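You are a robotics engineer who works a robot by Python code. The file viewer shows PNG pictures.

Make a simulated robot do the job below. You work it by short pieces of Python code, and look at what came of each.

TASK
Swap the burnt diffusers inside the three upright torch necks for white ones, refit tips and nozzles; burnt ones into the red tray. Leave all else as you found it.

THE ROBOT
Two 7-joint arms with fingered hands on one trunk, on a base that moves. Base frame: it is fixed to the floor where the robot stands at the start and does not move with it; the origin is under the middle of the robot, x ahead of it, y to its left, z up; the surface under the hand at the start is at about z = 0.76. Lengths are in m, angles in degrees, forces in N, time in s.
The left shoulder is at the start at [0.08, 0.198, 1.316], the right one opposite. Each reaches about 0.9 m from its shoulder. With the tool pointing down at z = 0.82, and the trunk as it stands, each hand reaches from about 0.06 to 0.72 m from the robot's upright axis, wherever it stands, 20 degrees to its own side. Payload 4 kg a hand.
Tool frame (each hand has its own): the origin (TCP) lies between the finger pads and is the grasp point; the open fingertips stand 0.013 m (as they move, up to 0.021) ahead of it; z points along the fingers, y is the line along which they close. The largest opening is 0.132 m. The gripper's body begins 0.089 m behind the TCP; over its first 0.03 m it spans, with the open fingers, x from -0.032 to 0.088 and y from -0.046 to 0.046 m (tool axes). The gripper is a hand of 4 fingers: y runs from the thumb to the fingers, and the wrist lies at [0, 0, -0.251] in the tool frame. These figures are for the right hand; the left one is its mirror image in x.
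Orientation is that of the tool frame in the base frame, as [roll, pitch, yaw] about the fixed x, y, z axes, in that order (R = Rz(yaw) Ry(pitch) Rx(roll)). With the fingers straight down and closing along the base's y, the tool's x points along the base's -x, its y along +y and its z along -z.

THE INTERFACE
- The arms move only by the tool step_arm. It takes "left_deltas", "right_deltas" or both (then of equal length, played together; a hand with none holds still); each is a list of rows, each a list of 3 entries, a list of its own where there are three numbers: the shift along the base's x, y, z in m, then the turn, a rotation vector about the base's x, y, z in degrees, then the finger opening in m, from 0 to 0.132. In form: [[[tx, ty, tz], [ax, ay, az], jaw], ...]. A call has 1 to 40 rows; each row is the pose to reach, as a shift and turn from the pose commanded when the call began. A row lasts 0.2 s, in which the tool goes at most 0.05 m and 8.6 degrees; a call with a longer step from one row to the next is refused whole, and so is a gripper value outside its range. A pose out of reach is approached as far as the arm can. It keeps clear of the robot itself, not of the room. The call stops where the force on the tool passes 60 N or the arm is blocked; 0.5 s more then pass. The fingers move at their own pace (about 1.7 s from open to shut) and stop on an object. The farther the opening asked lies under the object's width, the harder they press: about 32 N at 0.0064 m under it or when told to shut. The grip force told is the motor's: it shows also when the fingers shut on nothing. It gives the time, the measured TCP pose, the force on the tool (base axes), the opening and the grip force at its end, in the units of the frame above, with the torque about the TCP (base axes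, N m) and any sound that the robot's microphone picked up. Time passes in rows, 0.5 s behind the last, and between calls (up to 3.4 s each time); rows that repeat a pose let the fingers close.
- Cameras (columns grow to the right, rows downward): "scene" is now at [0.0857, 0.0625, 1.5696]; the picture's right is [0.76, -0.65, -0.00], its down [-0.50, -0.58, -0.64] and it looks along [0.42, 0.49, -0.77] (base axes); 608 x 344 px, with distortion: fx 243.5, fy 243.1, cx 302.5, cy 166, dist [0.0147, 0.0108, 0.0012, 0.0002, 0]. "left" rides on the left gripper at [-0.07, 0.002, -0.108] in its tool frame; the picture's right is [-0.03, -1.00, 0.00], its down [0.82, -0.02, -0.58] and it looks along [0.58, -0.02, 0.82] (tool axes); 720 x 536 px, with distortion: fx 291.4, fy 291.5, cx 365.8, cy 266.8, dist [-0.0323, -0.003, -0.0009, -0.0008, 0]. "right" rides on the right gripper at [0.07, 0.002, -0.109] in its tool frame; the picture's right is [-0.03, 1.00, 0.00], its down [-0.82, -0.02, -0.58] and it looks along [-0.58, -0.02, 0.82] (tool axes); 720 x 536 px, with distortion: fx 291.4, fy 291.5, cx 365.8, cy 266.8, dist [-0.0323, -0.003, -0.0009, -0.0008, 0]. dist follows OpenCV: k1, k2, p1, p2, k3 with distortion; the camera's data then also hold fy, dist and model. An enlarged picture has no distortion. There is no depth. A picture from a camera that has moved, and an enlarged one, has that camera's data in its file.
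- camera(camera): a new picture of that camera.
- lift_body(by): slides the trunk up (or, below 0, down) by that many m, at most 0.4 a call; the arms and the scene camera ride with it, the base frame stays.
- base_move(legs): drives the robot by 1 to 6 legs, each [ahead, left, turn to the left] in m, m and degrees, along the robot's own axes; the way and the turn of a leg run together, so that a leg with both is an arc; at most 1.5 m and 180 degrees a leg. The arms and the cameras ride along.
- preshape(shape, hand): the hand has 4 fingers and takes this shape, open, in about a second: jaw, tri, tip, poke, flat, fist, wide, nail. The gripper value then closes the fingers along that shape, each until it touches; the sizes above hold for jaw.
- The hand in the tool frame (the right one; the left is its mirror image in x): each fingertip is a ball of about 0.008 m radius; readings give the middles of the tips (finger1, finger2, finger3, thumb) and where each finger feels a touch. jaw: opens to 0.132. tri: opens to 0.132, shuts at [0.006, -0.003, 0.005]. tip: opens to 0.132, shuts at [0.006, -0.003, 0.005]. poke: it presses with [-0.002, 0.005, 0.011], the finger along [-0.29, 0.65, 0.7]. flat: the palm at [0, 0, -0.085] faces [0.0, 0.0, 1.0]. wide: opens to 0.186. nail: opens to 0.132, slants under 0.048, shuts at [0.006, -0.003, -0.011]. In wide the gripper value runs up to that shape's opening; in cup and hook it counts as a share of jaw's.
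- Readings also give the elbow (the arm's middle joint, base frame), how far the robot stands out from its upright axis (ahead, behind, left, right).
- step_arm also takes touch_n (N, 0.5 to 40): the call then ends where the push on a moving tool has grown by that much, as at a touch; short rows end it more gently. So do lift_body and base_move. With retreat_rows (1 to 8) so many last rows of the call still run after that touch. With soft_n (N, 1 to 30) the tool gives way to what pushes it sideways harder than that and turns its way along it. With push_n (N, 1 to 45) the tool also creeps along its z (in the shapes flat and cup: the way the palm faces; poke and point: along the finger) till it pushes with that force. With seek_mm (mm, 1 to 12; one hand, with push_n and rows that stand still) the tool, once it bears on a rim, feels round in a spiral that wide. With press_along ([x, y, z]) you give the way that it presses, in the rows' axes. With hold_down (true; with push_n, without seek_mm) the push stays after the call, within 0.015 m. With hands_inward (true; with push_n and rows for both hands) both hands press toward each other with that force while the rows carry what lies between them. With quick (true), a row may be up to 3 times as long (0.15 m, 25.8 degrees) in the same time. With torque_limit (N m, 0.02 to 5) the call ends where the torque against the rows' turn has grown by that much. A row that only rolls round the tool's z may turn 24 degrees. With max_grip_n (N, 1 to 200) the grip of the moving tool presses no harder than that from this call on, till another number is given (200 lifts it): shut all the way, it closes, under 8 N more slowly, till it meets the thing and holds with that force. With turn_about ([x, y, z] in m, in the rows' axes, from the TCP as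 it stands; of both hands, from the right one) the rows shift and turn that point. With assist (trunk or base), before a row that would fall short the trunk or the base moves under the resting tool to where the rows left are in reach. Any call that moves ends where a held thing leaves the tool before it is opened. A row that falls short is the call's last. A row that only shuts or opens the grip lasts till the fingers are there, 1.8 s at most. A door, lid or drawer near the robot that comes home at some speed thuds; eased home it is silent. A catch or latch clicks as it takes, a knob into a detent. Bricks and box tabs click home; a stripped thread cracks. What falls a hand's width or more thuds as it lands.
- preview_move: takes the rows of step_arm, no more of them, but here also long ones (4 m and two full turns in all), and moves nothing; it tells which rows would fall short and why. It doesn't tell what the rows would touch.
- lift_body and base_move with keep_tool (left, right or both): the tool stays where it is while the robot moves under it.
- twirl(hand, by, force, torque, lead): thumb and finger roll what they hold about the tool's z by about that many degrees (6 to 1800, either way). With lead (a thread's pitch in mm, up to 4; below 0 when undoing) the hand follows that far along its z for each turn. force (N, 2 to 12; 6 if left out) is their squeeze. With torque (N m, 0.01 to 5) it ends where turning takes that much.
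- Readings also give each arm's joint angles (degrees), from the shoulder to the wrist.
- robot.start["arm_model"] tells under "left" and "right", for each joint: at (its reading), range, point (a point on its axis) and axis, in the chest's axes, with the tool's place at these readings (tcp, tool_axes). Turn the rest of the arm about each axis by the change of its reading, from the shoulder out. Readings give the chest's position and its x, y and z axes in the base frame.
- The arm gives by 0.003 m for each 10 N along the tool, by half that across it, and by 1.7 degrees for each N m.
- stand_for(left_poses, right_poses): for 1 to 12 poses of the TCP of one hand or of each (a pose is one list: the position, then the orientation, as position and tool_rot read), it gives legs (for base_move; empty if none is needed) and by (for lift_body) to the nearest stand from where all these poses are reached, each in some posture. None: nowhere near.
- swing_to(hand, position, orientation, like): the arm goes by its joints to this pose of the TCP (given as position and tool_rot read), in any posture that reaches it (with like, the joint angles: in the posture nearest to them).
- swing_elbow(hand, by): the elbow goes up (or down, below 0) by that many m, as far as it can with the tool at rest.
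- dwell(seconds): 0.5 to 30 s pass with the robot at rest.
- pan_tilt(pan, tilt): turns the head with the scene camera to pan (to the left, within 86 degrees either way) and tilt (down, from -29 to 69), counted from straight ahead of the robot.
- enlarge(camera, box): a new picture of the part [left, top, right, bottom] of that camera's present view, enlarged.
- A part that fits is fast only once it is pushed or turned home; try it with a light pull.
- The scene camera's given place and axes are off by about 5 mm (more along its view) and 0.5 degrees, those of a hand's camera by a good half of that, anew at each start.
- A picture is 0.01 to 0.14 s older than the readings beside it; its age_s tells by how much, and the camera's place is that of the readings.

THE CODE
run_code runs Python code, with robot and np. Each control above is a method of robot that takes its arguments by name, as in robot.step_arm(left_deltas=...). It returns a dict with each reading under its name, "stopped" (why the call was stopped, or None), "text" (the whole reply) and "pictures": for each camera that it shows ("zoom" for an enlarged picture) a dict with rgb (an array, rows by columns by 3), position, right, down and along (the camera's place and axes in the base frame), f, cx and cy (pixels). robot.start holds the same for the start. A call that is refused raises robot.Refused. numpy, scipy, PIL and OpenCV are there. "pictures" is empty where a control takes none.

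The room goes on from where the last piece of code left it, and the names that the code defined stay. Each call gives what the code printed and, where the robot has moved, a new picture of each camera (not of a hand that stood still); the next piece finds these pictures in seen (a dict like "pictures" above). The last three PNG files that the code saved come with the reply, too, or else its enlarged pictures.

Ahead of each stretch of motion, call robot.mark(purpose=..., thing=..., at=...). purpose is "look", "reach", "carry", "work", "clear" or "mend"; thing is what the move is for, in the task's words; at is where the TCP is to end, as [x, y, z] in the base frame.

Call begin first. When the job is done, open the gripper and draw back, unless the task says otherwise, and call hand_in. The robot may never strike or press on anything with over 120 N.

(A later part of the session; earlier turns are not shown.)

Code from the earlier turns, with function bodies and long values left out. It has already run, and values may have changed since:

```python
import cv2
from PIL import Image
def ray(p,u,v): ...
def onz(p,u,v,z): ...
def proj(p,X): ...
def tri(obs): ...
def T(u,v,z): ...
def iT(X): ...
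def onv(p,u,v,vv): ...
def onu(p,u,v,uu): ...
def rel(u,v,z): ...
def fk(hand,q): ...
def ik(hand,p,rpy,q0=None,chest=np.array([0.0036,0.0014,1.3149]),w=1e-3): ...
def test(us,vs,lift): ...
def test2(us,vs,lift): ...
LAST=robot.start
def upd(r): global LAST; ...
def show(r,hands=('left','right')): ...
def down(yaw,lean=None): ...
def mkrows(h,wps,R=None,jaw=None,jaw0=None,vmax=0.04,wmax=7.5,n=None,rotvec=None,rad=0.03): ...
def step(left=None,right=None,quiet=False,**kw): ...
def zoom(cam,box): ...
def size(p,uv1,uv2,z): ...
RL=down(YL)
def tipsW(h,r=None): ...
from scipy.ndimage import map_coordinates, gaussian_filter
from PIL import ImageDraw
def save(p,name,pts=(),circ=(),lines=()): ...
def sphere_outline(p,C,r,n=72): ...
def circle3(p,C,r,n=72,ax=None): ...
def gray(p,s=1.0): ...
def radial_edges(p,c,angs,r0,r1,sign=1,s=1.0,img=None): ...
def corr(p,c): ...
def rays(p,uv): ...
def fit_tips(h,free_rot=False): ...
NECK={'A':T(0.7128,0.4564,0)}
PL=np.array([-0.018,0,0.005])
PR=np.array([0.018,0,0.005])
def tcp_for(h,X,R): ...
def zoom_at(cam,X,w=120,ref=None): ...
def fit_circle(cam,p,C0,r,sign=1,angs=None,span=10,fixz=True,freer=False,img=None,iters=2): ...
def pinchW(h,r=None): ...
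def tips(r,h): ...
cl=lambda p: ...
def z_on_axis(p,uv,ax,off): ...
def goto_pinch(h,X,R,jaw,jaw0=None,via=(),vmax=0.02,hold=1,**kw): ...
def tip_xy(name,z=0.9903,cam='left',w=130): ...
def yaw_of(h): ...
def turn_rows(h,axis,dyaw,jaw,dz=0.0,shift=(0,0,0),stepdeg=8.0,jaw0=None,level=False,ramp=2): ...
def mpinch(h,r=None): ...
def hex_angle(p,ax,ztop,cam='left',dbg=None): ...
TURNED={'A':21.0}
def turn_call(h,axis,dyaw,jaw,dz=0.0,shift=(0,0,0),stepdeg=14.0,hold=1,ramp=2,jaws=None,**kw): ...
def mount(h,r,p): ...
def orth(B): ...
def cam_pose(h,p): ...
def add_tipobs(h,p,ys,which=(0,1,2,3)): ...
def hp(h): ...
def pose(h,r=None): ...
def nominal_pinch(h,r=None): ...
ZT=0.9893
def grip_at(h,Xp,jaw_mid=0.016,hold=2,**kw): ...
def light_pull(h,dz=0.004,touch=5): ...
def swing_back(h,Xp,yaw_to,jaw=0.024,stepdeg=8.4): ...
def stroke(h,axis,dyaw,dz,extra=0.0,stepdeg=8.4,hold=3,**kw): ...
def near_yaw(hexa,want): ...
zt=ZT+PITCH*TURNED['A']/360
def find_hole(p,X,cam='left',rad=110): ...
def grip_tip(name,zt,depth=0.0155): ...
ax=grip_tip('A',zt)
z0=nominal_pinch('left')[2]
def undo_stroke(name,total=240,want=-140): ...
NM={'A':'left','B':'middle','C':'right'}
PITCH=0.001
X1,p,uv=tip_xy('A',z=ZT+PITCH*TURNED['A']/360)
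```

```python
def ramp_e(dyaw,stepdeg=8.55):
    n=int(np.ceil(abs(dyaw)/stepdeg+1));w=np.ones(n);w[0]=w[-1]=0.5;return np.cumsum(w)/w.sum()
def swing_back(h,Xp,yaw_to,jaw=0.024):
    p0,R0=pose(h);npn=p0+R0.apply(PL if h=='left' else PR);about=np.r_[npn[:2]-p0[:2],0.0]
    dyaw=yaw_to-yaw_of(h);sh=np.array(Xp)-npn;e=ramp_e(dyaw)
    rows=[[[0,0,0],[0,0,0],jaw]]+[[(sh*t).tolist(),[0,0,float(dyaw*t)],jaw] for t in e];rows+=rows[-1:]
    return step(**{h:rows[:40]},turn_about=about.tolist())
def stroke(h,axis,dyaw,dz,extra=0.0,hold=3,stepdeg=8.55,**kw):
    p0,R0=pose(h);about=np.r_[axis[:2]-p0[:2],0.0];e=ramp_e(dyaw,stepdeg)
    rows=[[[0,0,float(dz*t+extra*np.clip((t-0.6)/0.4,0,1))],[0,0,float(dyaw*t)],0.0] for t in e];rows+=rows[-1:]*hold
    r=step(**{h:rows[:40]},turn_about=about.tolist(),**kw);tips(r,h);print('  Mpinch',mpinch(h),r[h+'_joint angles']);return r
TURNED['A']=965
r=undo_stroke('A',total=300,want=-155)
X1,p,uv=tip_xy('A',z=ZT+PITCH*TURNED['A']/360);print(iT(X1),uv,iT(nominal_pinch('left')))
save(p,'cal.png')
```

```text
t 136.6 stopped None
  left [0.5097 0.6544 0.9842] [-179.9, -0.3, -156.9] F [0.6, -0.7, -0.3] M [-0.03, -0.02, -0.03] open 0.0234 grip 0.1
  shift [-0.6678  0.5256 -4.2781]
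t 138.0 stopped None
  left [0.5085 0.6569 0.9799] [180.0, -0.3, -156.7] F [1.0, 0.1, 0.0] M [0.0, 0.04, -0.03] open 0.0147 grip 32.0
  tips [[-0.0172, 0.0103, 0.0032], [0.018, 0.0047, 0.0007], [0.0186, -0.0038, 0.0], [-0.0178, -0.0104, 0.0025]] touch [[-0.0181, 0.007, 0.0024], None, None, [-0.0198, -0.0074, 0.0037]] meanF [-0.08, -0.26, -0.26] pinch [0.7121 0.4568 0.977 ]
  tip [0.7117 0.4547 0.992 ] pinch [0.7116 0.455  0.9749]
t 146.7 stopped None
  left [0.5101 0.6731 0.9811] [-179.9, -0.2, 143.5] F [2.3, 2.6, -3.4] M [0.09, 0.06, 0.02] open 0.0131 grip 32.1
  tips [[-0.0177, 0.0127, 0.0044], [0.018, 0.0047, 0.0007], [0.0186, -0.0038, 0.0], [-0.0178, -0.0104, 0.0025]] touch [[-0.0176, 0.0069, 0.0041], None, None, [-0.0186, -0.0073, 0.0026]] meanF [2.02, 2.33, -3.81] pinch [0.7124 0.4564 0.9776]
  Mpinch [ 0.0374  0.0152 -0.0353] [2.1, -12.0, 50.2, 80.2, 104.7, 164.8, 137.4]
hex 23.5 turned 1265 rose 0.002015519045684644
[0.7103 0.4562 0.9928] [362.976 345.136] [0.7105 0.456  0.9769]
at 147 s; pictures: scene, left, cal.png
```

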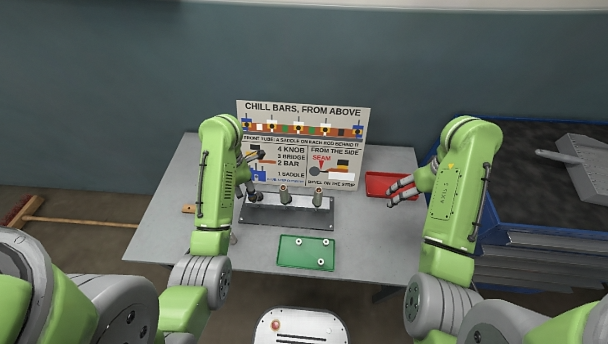

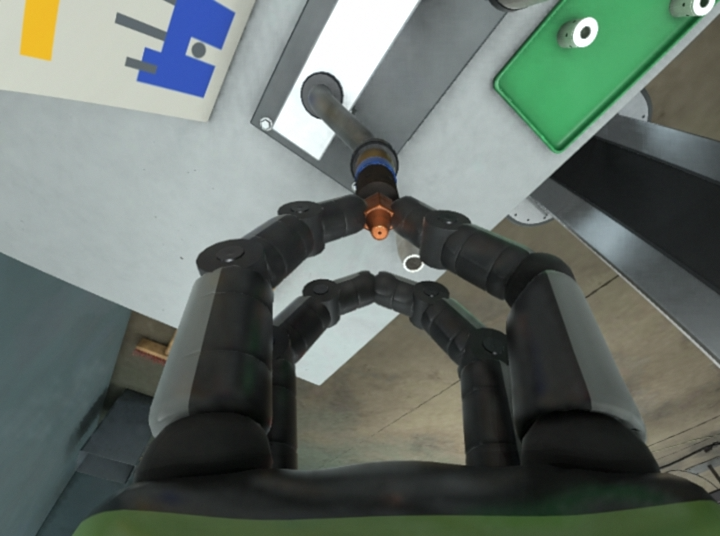

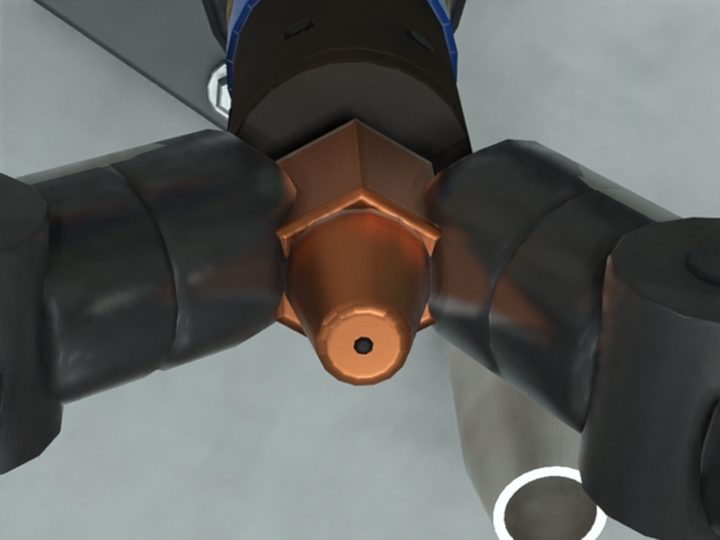

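```python
r=light_pull('left',dz=0.004,touch=5)
X1,p,uv=tip_xy('A',z=ZT+PITCH*TURNED['A']/360);print(iT(X1),uv,iT(nominal_pinch('left')))
save(p,'cal.png')
```

```text
t 147.9 stopped stopped in row 4 (left hand): the force on the tool changed by as much as was asked; the commanded pose now lies on the row's line, as far along as the tool got
  left [0.5103 0.6731 0.9812] [179.9, -0.6, 143.5] F [-0.5, 2.8, -4.6] M [0.08, 0.07, 0.04] open 0.013 grip 31.8
  tips [[-0.0183, 0.0105, 0.0046], [0.018, 0.0047, 0.0007], [0.0186, -0.0038, 0.0], [-0.0188, -0.0107, 0.0043]] touch [[-0.0183, 0.0073, 0.0041], None, None, [-0.0181, -0.0066, 0.0038]] meanF None pinch [0.712  0.455  0.9766]
  rose -0.0003523997189750494
[0.7123 0.4565 0.9928] [341.7218 330.9476] [0.7125 0.4564 0.9766]
at 148 s; pictures: scene, cal.png
```

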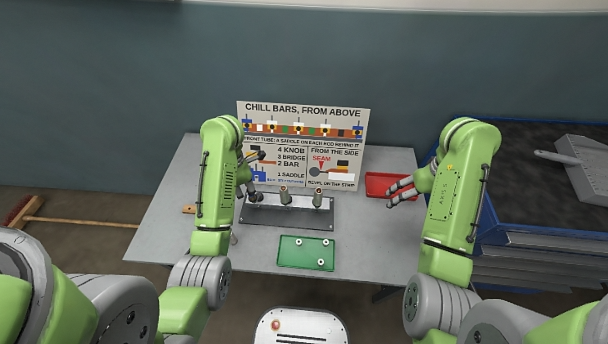

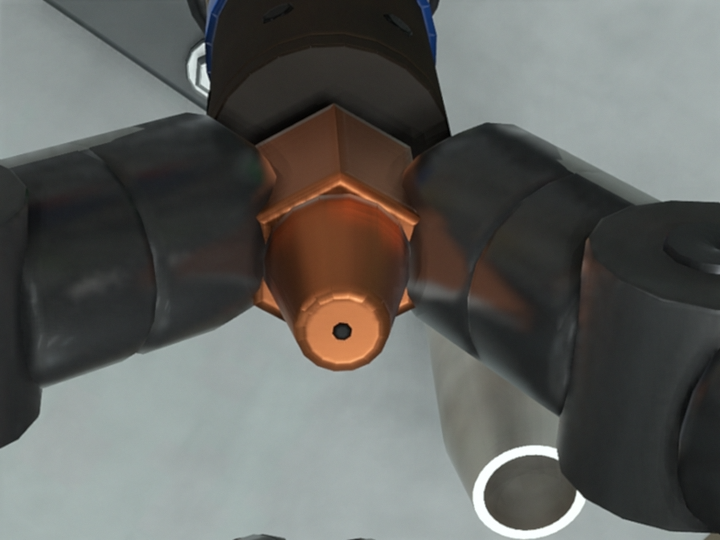

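```python
r=undo_stroke('A',total=300,want=-155)
X1,p,uv=tip_xy('A',z=ZT+PITCH*TURNED['A']/360);print(iT(X1),uv,iT(nominal_pinch('left')))
save(p,'cal.png')
```

```text
t 157.8 stopped None
  left [0.5098 0.6537 0.9848] [180.0, -0.5, -156.0] F [0.5, -1.2, -0.5] M [0.02, 0.01, 0.03] open 0.0241 grip 0.1
  shift [ 0.7569  1.7066 -2.2091]
t 159.3 stopped None
  left [0.5089 0.6546 0.9821] [179.9, -0.6, -155.9] F [-0.8, -0.3, -0.2] M [-0.01, 0.0, 0.05] open 0.0139 grip 32.5
  tips [[-0.0182, 0.0119, 0.0034], [0.0172, 0.0051, 0.0003], [0.0183, -0.0044, 0.0012], [-0.0173, -0.0107, 0.0027]] touch [[-0.0181, 0.0075, 0.0033], None, None, [-0.0187, -0.0059, 0.003]] meanF [-1.51, -0.36, 0.55] pinch [0.7119 0.4554 0.9789]
  tip [0.7104 0.4555 0.9928] pinch [0.709  0.4548 0.9758]
t 167.5 stopped stopped in row 39 (left hand): the held thing left the tool; the commanded pose is now the measured one
  left [0.5104 0.6748 0.9867] [-179.9, -0.5, 143.7] F [0.7, -0.7, -0.6] M [-0.03, 0.0, -0.02] open 0.0 grip 9.5
  tips [[-0.0177, 0.0067, 0.0052], [0.018, 0.0074, 0.0054], [0.0187, -0.0073, 0.0054], [-0.0179, -0.0082, 0.0046]] touch None meanF [-0.38, 0.07, -0.03] pinch [0.7118 0.4568 0.9816]
  Mpinch [-0.0307 -0.0024 -0.017 ] [2.1, -12.1, 51.1, 79.0, 104.2, 165.1, 137.3]
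hex 24.0 turned 1565 rose 0.006671963071204989
Traceback (most recent call last):
  File "code52", line 3, in <module>
    X1,p,uv=tip_xy('A',z=ZT+PITCH*TURNED['A']/360);print(iT(X1),uv,iT(nominal_pinch('left')))
                                                         ~~^^^^
  File "code4", line 5, in iT
    def iT(X): return np.array([X@U,X@V,X[2]])
                                ~^~
ValueError: matmul: Input operand 0 does not have enough dimensions (has 0, gufunc core with signature (n?,k),(k,m?)->(n?,m?) requires 1)
at 168 s; pictures: scene, left, 235_zoom.png, 239_zoom.png, 246_zoom.png
```

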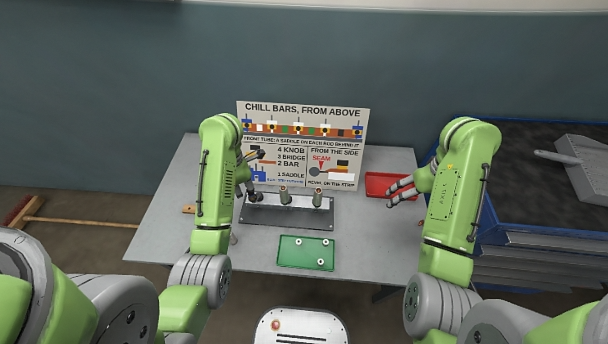

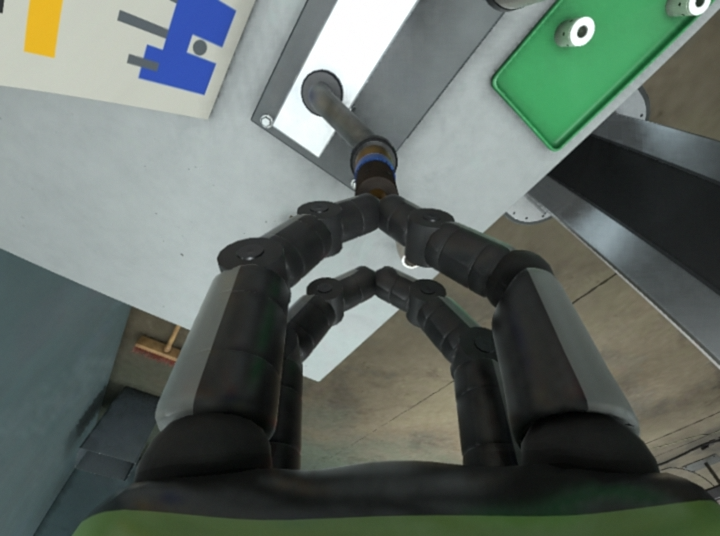

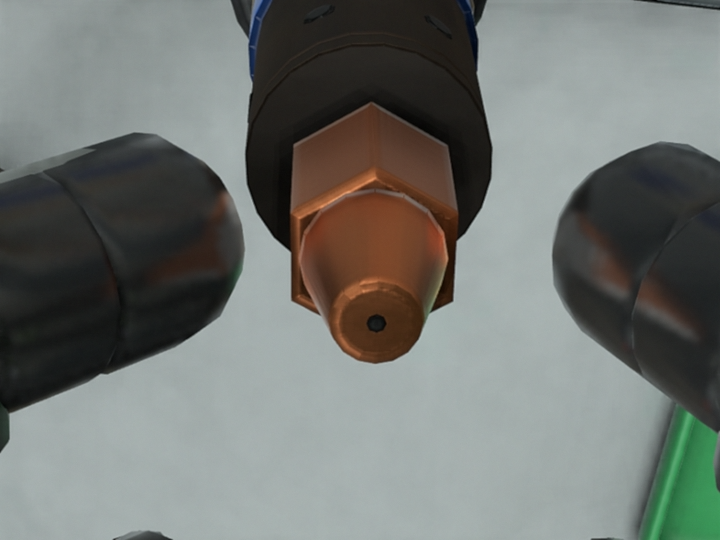

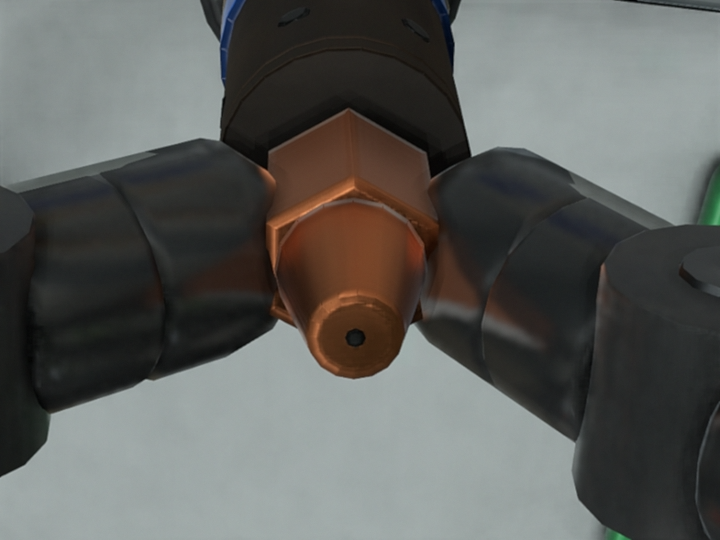

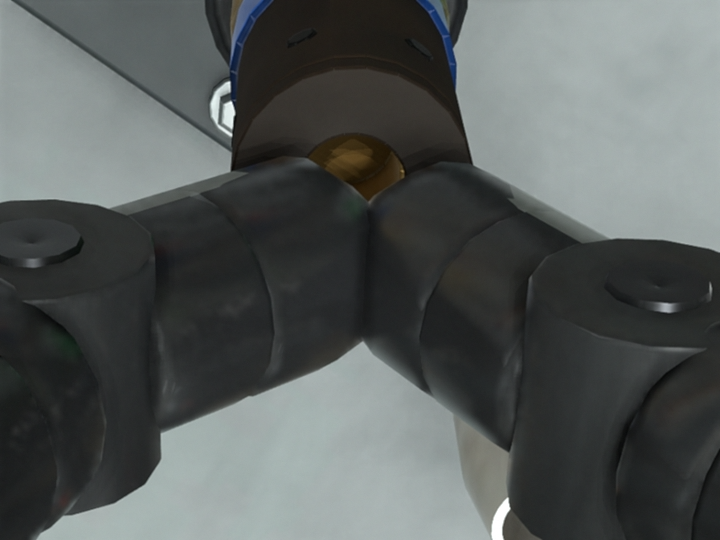

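```python
print(LAST['text'])
for cam in ('scene','left','right'):
    p_=robot.camera(camera=cam)['pictures'][cam]
    im=Image.fromarray(np.asarray(p_['rgb']).astype(np.uint8));im=im.resize((im.width*2,im.height*2),Image.LANCZOS);im.save(cam+'_now.png')
```

```text
time_s: 167.5
left_position: [0.5104, 0.6748, 0.9867]
left_tool_rot: [-179.9, -0.5, 143.7]
left_ft_force: [0.7, -0.7, -0.6]
left_mean force: [-0.38, 0.07, -0.03]
left_ft_torque: [-0.03, 0.0, -0.02]
left_opening: 0.0
left_finger_force: 9.5
left_shape: tip
left_fingertips: [[-0.0177, 0.0067, 0.0052], [0.018, 0.0074, 0.0054], [0.0187, -0.0073, 0.0054], [-0.0179, -0.0082, 0.0046]]
left_joint angles: [2.1, -12.1, 51.1, 79.0, 104.2, 165.1, 137.3]
left_elbow: [0.2433, 0.5706, 1.1294]
right_position: [0.647, 0.1871, 1.0426]
right_tool_rot: [-179.9, -0.1, -161.3]
right_ft_force: [0.6, -0.5, 0.3]
right_mean force: [-0.3, 0.02, -0.27]
right_ft_torque: [0.0, -0.01, 0.0]
right_opening: 0.132
right_finger_force: 0.1
right_shape: jaw
right_fingertips: [[0.0183, 0.0742, 0.0049], [-0.0183, 0.0738, 0.0053], [-0.0188, -0.074, 0.0048], [0.0183, -0.0748, 0.005]]
right_joint angles: [14.7, -30.4, 89.0, 56.5, 114.7, 154.0, 10.1]
right_elbow: [0.3524, 0.1667, 1.2004]
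left joints allow a turn about the tool's z of: [340.0, -30.0]
trunk travel left (down, up): [-0.809, 0.031]
robot x, y, heading: [0.1403, 0.3218, 18.8]
stands out: [0.531, 0.275, 0.275, 0.374]
chest position: [0.1404, 0.3223, 1.3996]
chest axes: [[0.9471, 0.3209, -0.0018], [-0.3209, 0.9471, 0.0001], [0.0017, 0.0004, 1.0]]
head pan, tilt: [5.0, 55.0]
heard: thud
stopped in row 39 (left hand): the held thing left the tool; the commanded pose is now the measured one
at 170 s; pictures: scene_now.png, left_now.png, right_now.png
```

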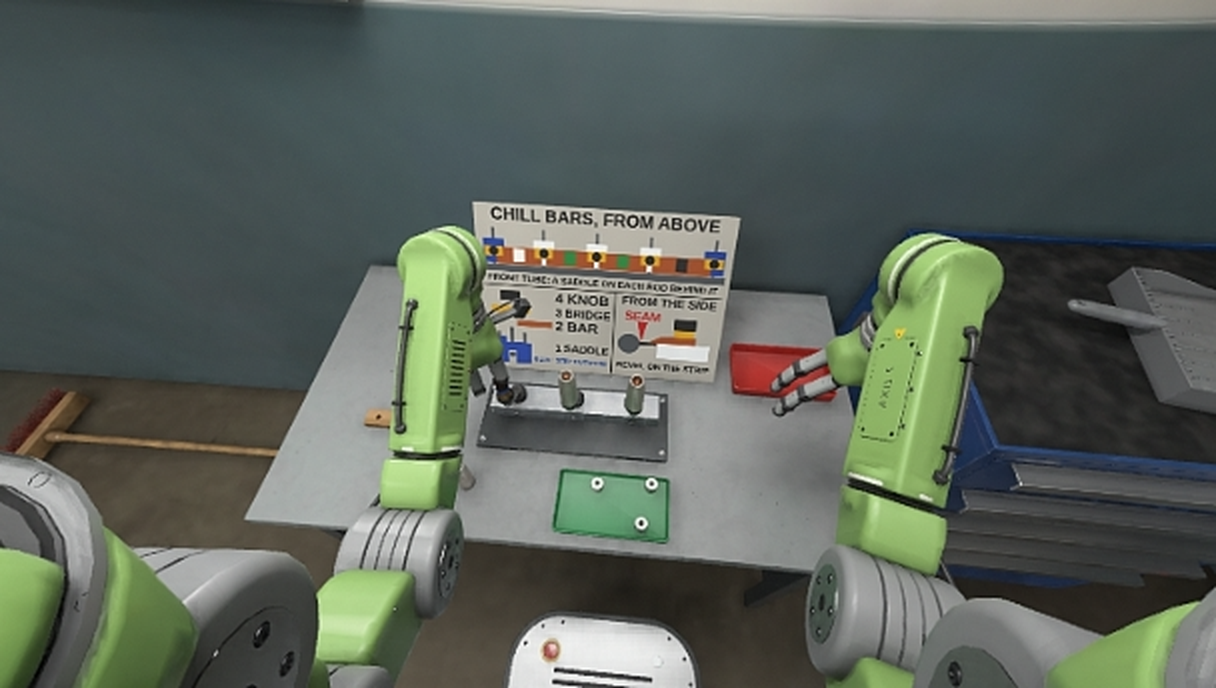

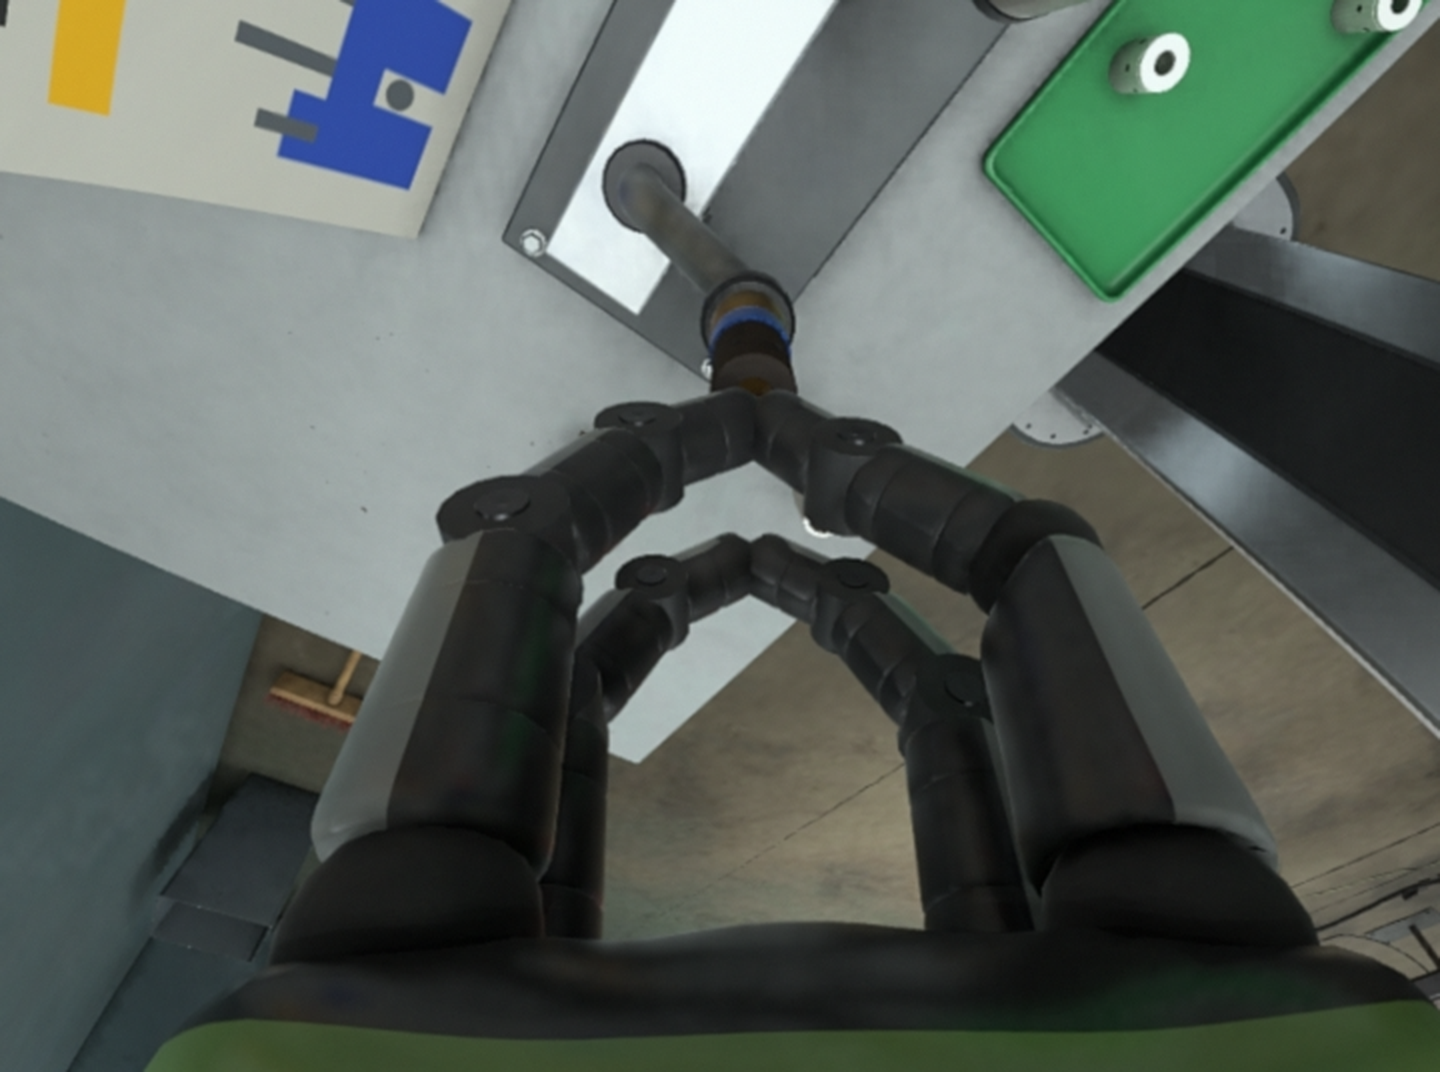

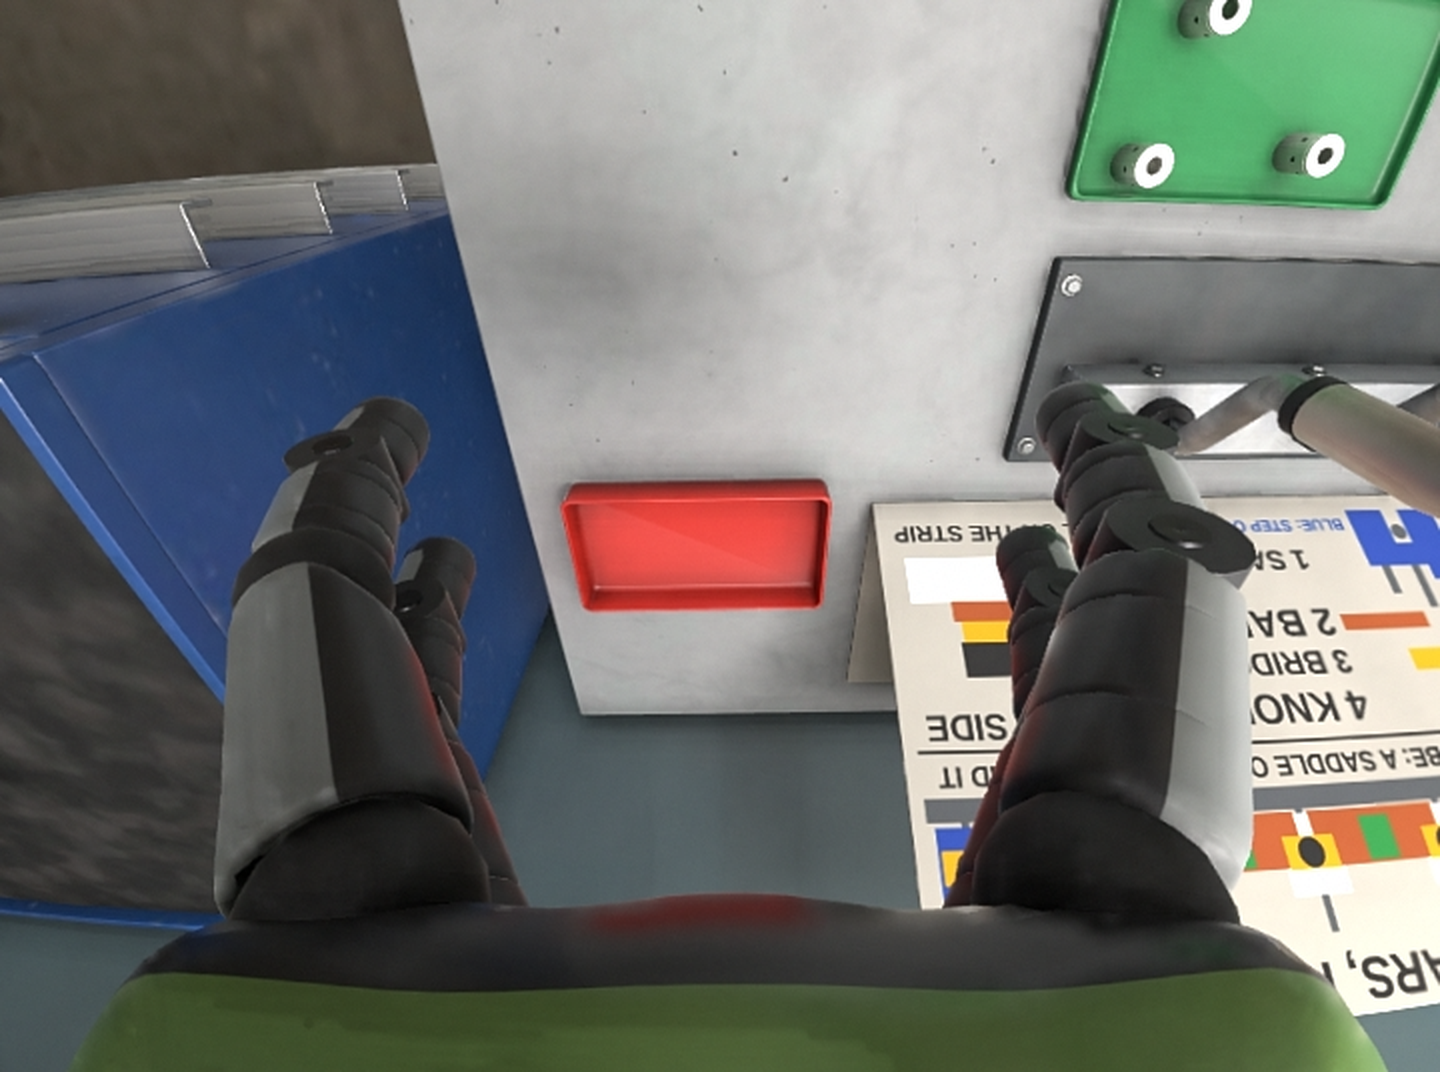

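```python
def mosaic(ps,name,cols=2):
    ims=[Image.fromarray(np.asarray(p['rgb']).astype(np.uint8)) for p in ps];w=max(i.width for i in ims);h=max(i.height for i in ims)
    rows=(len(ims)+cols-1)//cols;M=Image.new('RGB',(w*cols,h*rows))
    for k,i in enumerate(ims): M.paste(i,((k%cols)*w,(k//cols)*h))
    M.save(name)
mosaic([zoom('scene',b) for b in ([110,120,260,205],[110,190,260,275],[230,170,380,255],[220,255,370,340],[0,170,150,255],[330,220,480,305])],'m1.png')
mosaic([zoom('left',b) for b in ([280,240,480,390],[280,340,480,490],[0,80,300,300],[440,100,720,310],[500,290,720,460],[240,0,520,200])],'m2.png')
```

```text
at 170 s; pictures: m1.png, m2.png
```

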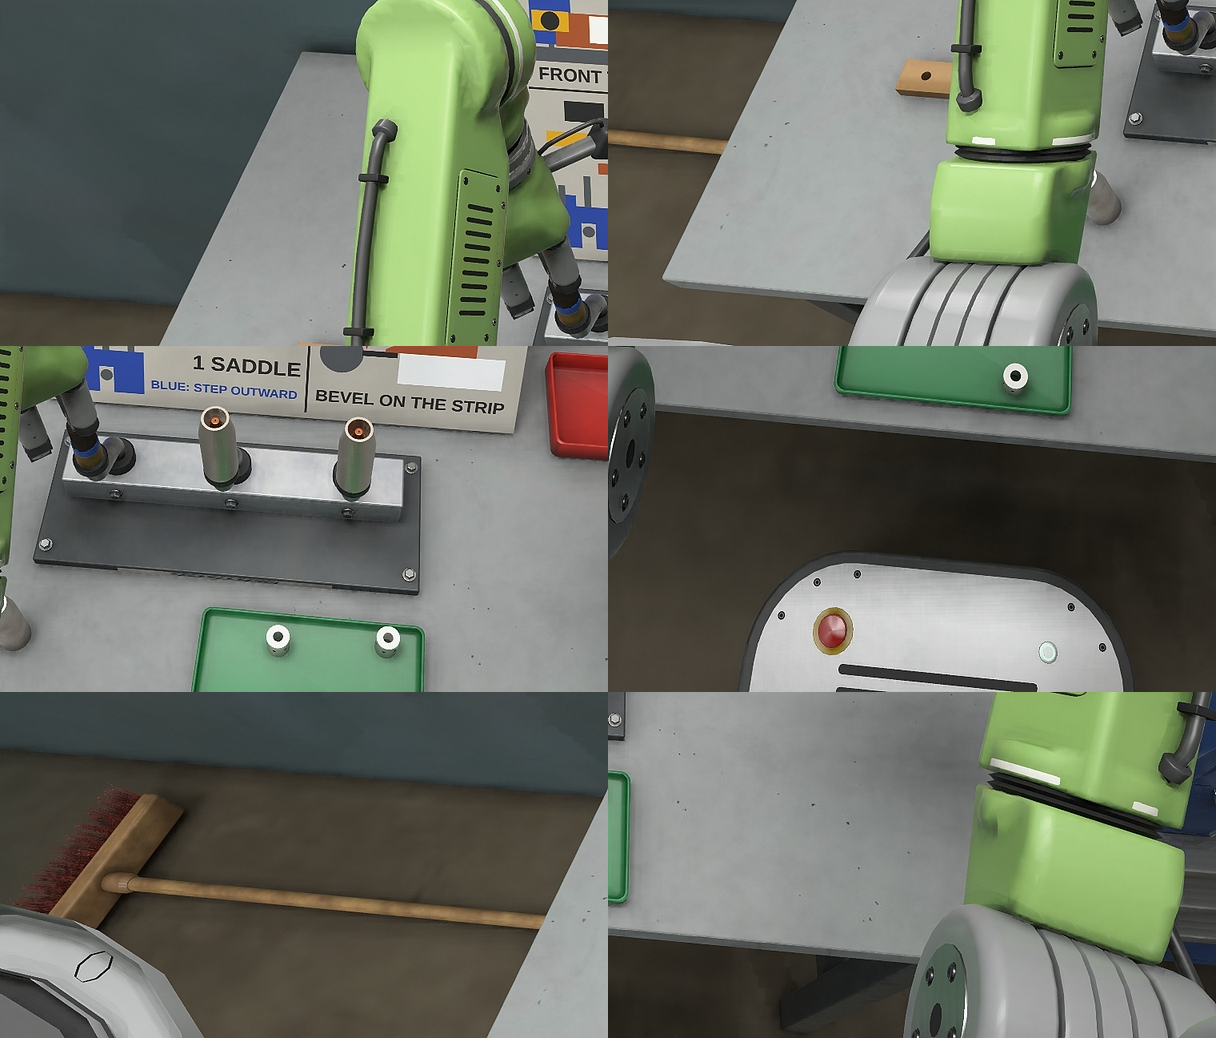

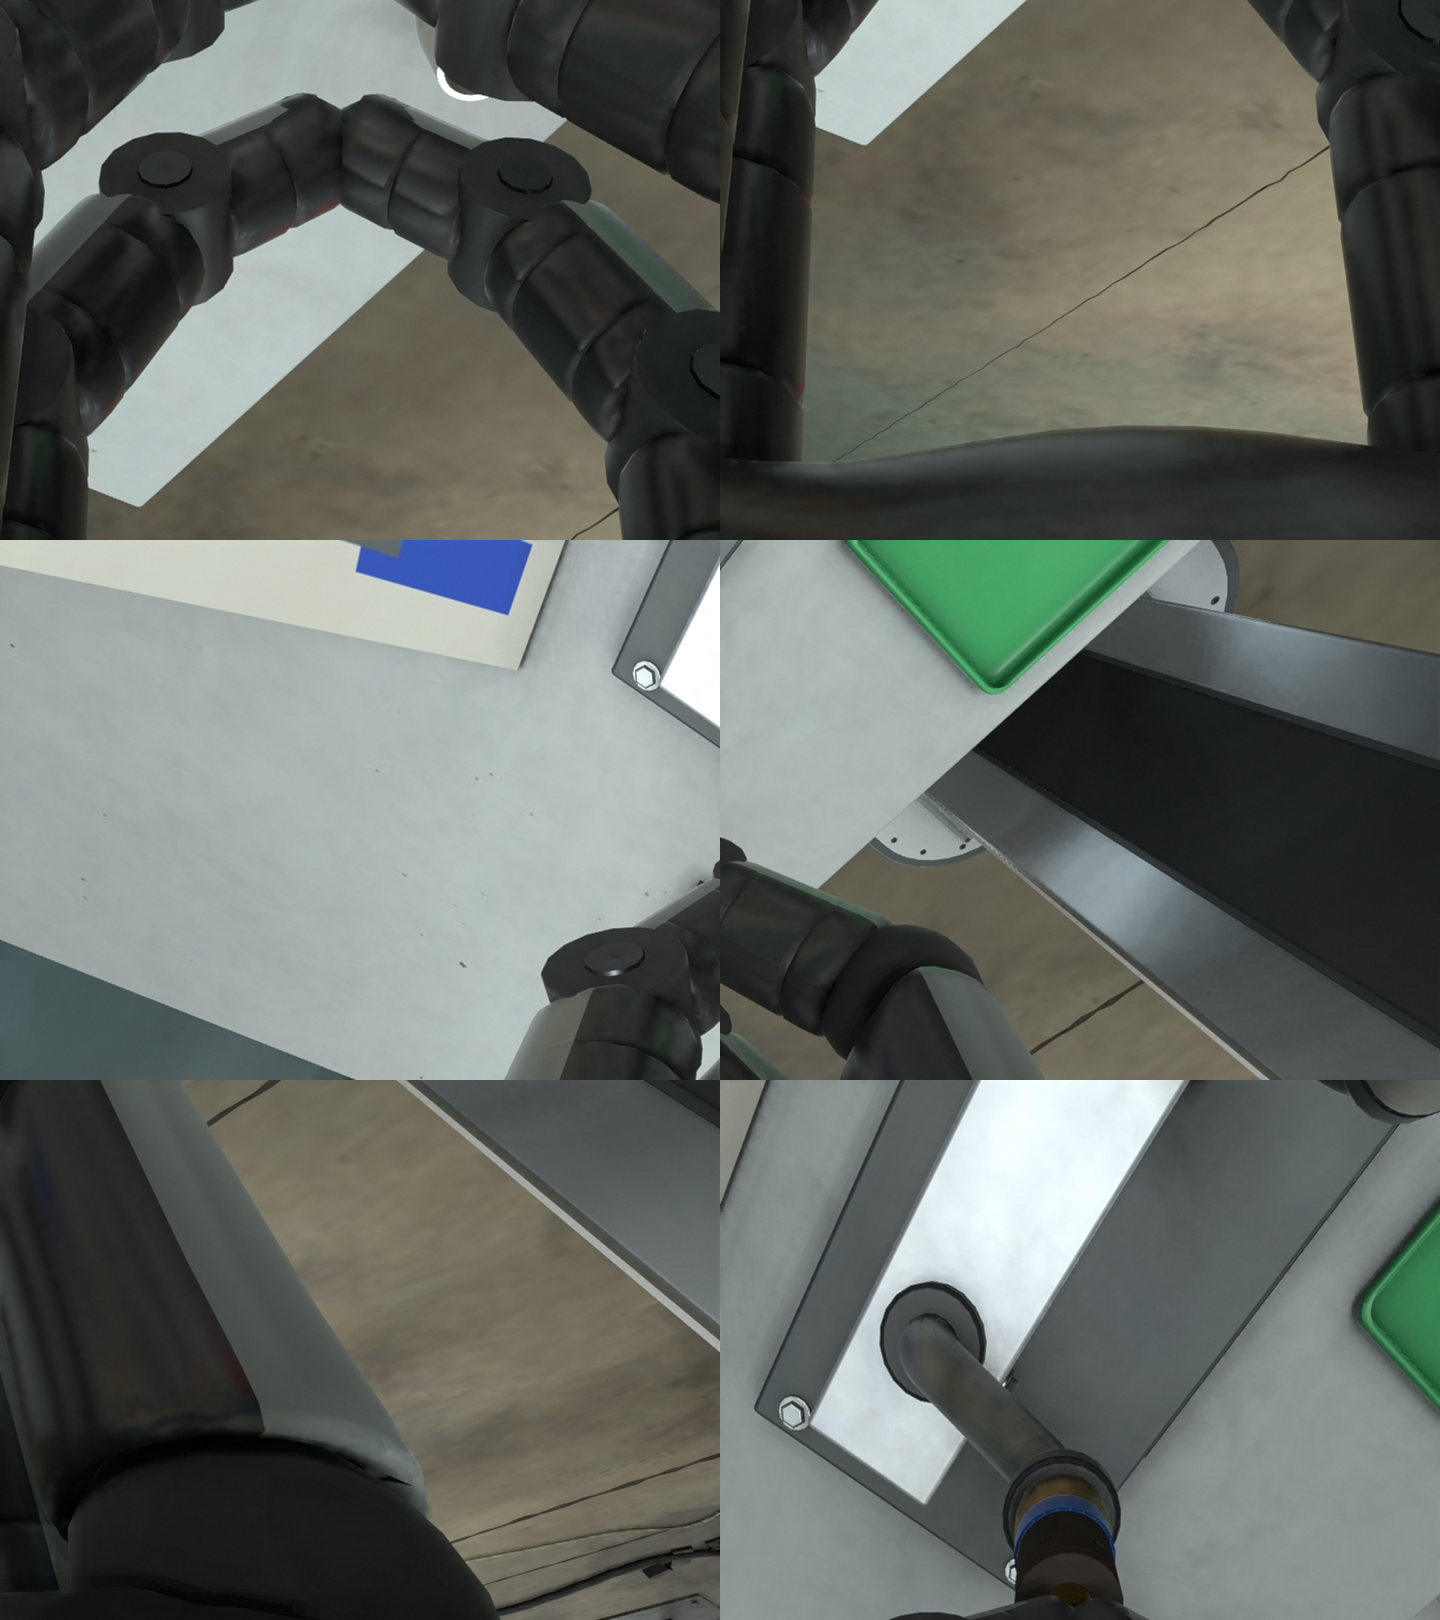

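```python
tg=T(0.68,0.60,1.05)
robot.mark(purpose='look',thing='fallen tip',at=tg.tolist())
p0=pose('left')[0]
rows=mkrows('left',[p0+[0,0,0.06],tg],R=RL,jaw=0.10,jaw0=0.0,rad=0.03,wmax=8.3)
for x in rows[:6]: x[2]=0.0
print(len(rows),robot.preview_move(left_deltas=rows)['text'][:200])
r=step(rows)
for cam in ('scene','left'):
    p_=robot.camera(camera=cam)['pictures'][cam]
    im=Image.fromarray(np.asarray(p_['rgb']).astype(np.uint8));im=im.resize((im.width*2,im.height*2),Image.LANCZOS);im.save(cam+'_now.png')
```

```text
21 every row is in reach
left fingertips at the last pose, as now bent (base frame): [[0.434, 0.778, 1.045], [0.468, 0.79, 1.045], [0.465, 0.799, 1.045], [0.431, 0.787, 1.045]]
t 174.3 stopped None
  left [0.4495 0.7899 1.0484] [179.5, 0.0, 19.2] F [-0.4, -0.3, -0.4] M [0.01, -0.01, 0.01] open 0.0936 grip 0.1
at 174 s; pictures: scene, left, scene_now.png, left_now.png
```

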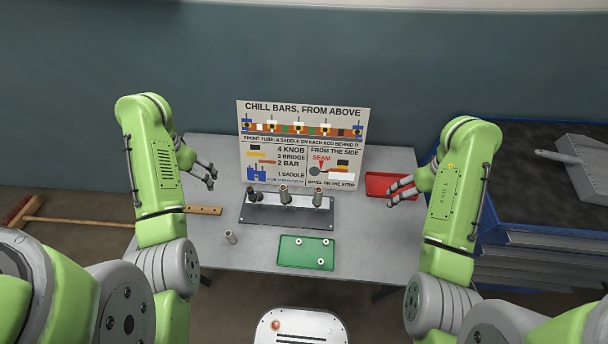

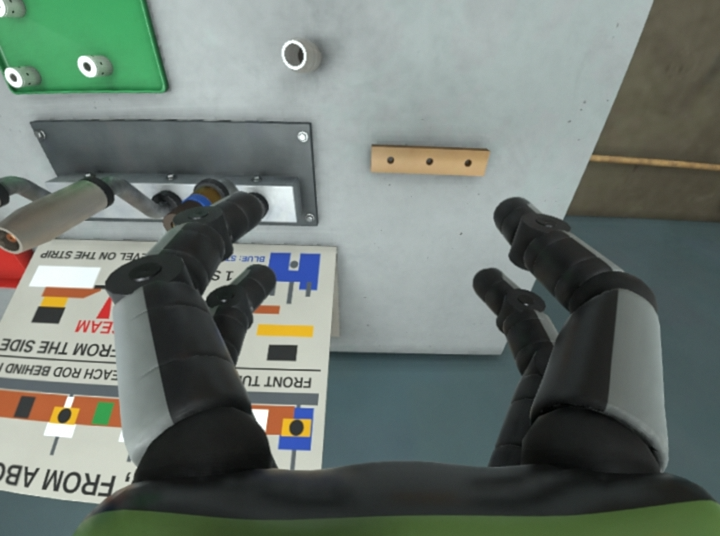

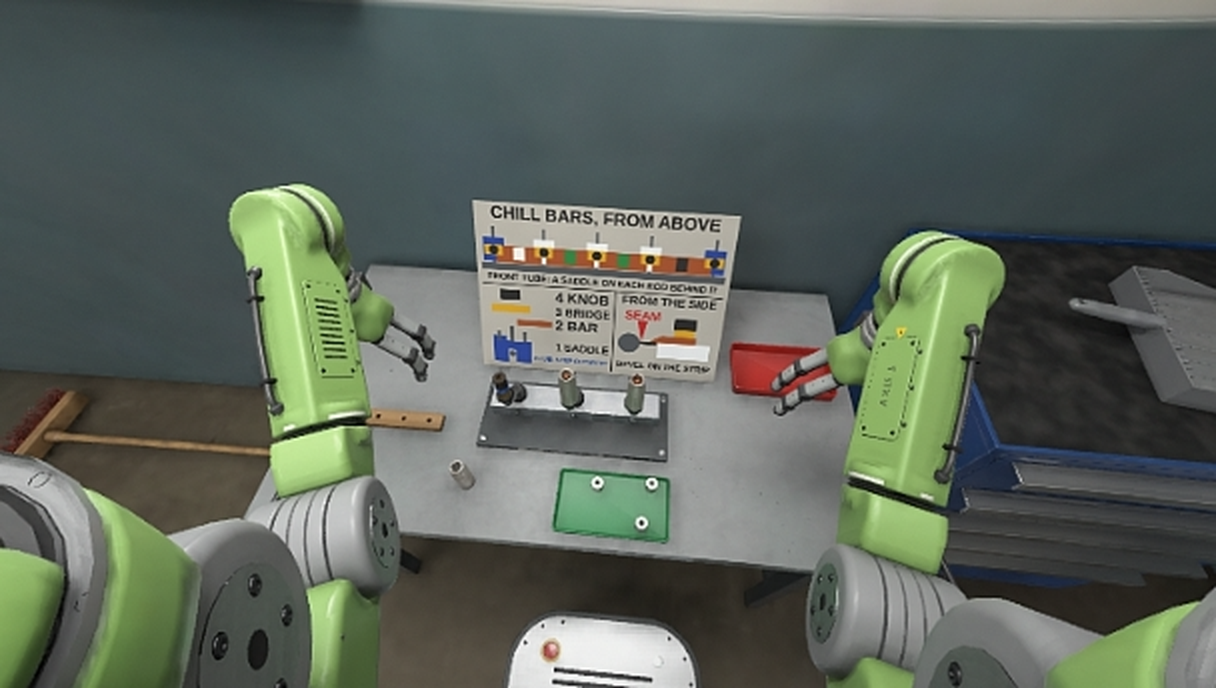

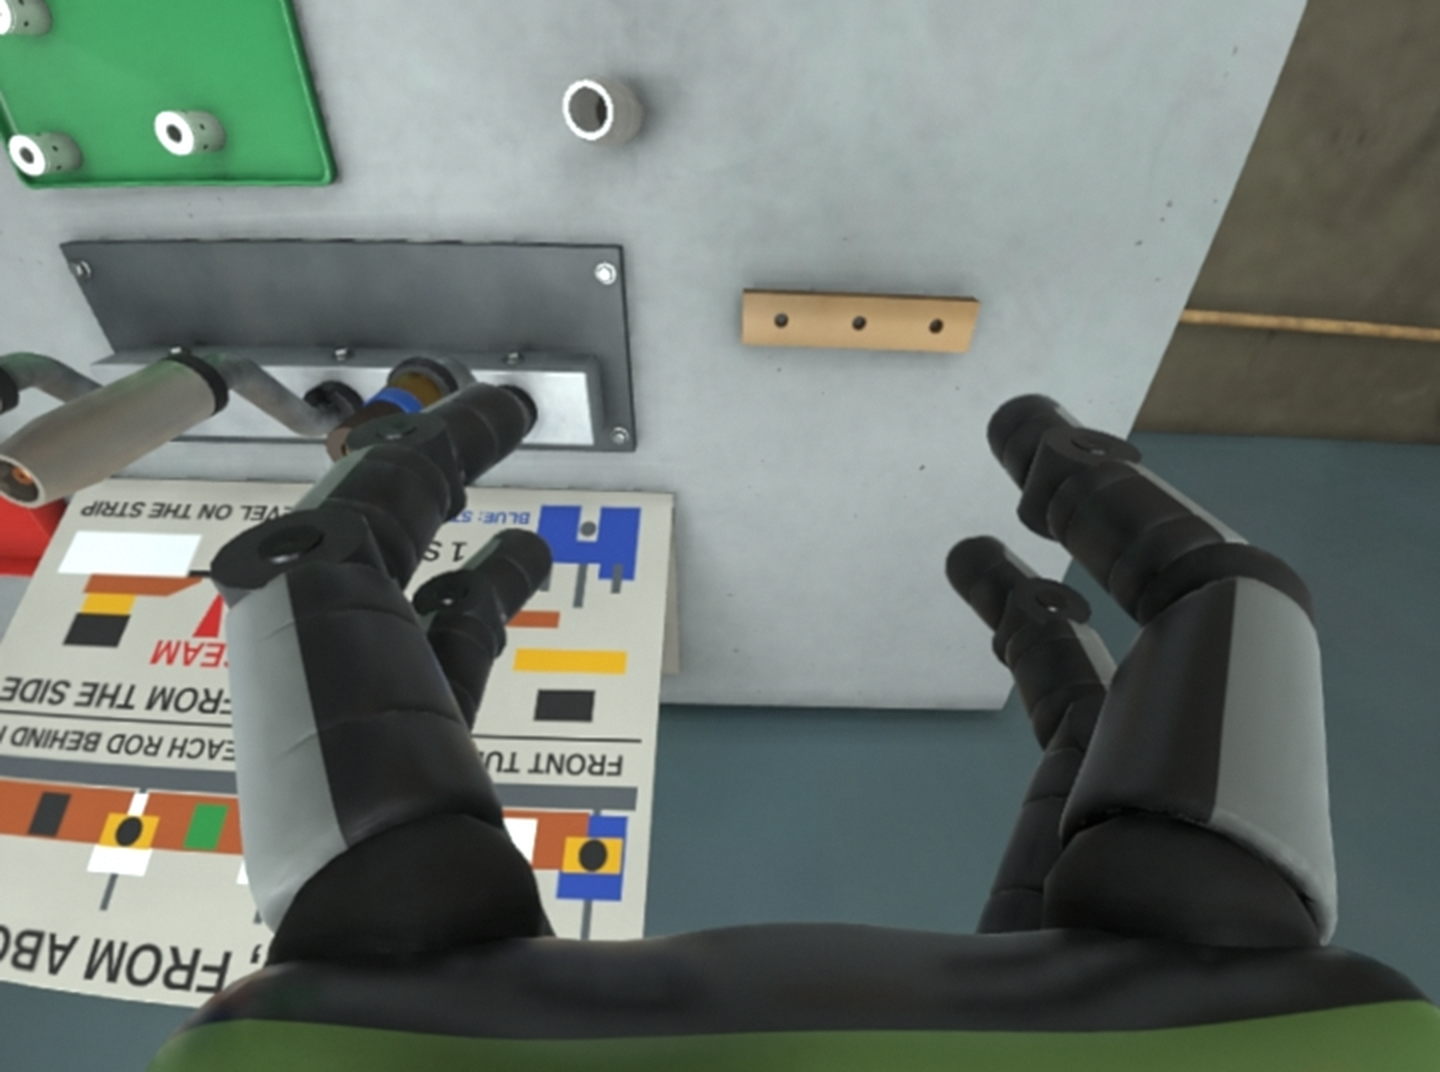

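```python
def scan(cam,mag=4.0,region=None):
    ref=robot.camera(camera=cam)['pictures'][cam];H,Wd=ref['rgb'].shape[:2]
    l0,t0,r0,b0=region or (0,0,Wd,H);w=Wd/mag;h=H/mag;found=[]
    nx=int(np.ceil((r0-l0-w)/(w*0.92)))+1;ny=int(np.ceil((b0-t0-h)/(h*0.92)))+1
    for t in np.linspace(t0,b0-h,ny):
        for l in np.linspace(l0,r0-w,nx):
            p=zoom(cam,[l,t,l+w,t+h]);im=gaussian_filter(np.asarray(p['rgb']).astype(float),(1,1,0))
            R_,G_,B_=im[...,0],im[...,1],im[...,2]
            m=(R_-B_>22)&(R_>1.38*G_)&(G_>1.08*B_)&(R_<3.2*G_)
            n,lab,st,cen=cv2.connectedComponentsWithStats(m.astype(np.uint8))
            for i in range(1,n):
                if 5<=st[i,4]<6000:
                    o,d=ray(p,*cen[i]);uv=proj(ref,o+d)[0]
                    u,v=cen[i].astype(int);crop=Image.fromarray(np.asarray(p['rgb']).astype(np.uint8)).crop((u-40,v-40,u+40,v+40))
                    if not any(np.hypot(*(uv-f[0]))<4 for f in found): found.append((uv,st[i,4],crop,o,d))
    return found
def sheet(found,name):
    n=len(found);cols=10;rows=max(1,(n+cols-1)//cols);M=Image.new('RGB',(cols*120,rows*120));d=ImageDraw.Draw(M)
    for k,f in enumerate(found):
        M.paste(f[2].resize((118,118)),((k%cols)*120,(k//cols)*120));d.text(((k%cols)*120+2,(k//cols)*120+2),'%d %d,%d'%(k,*f[0]),fill=(255,255,0))
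    M.save(name)
import time
t_=time.time();FS=scan('scene',4);sheet(FS,'m1.png');print(len(FS),time.time()-t_)
FL=scan('left',3); sheet(FL,'m2.png'); FR=scan('right',3); sheet(FR,'m3.png'); print(len(FL), len(FR), time.time()-t_)
```

```text
43 17.72181248664856
9 123 55.16891264915466
at 174 s; pictures: m1.png, m2.png, m3.png
```

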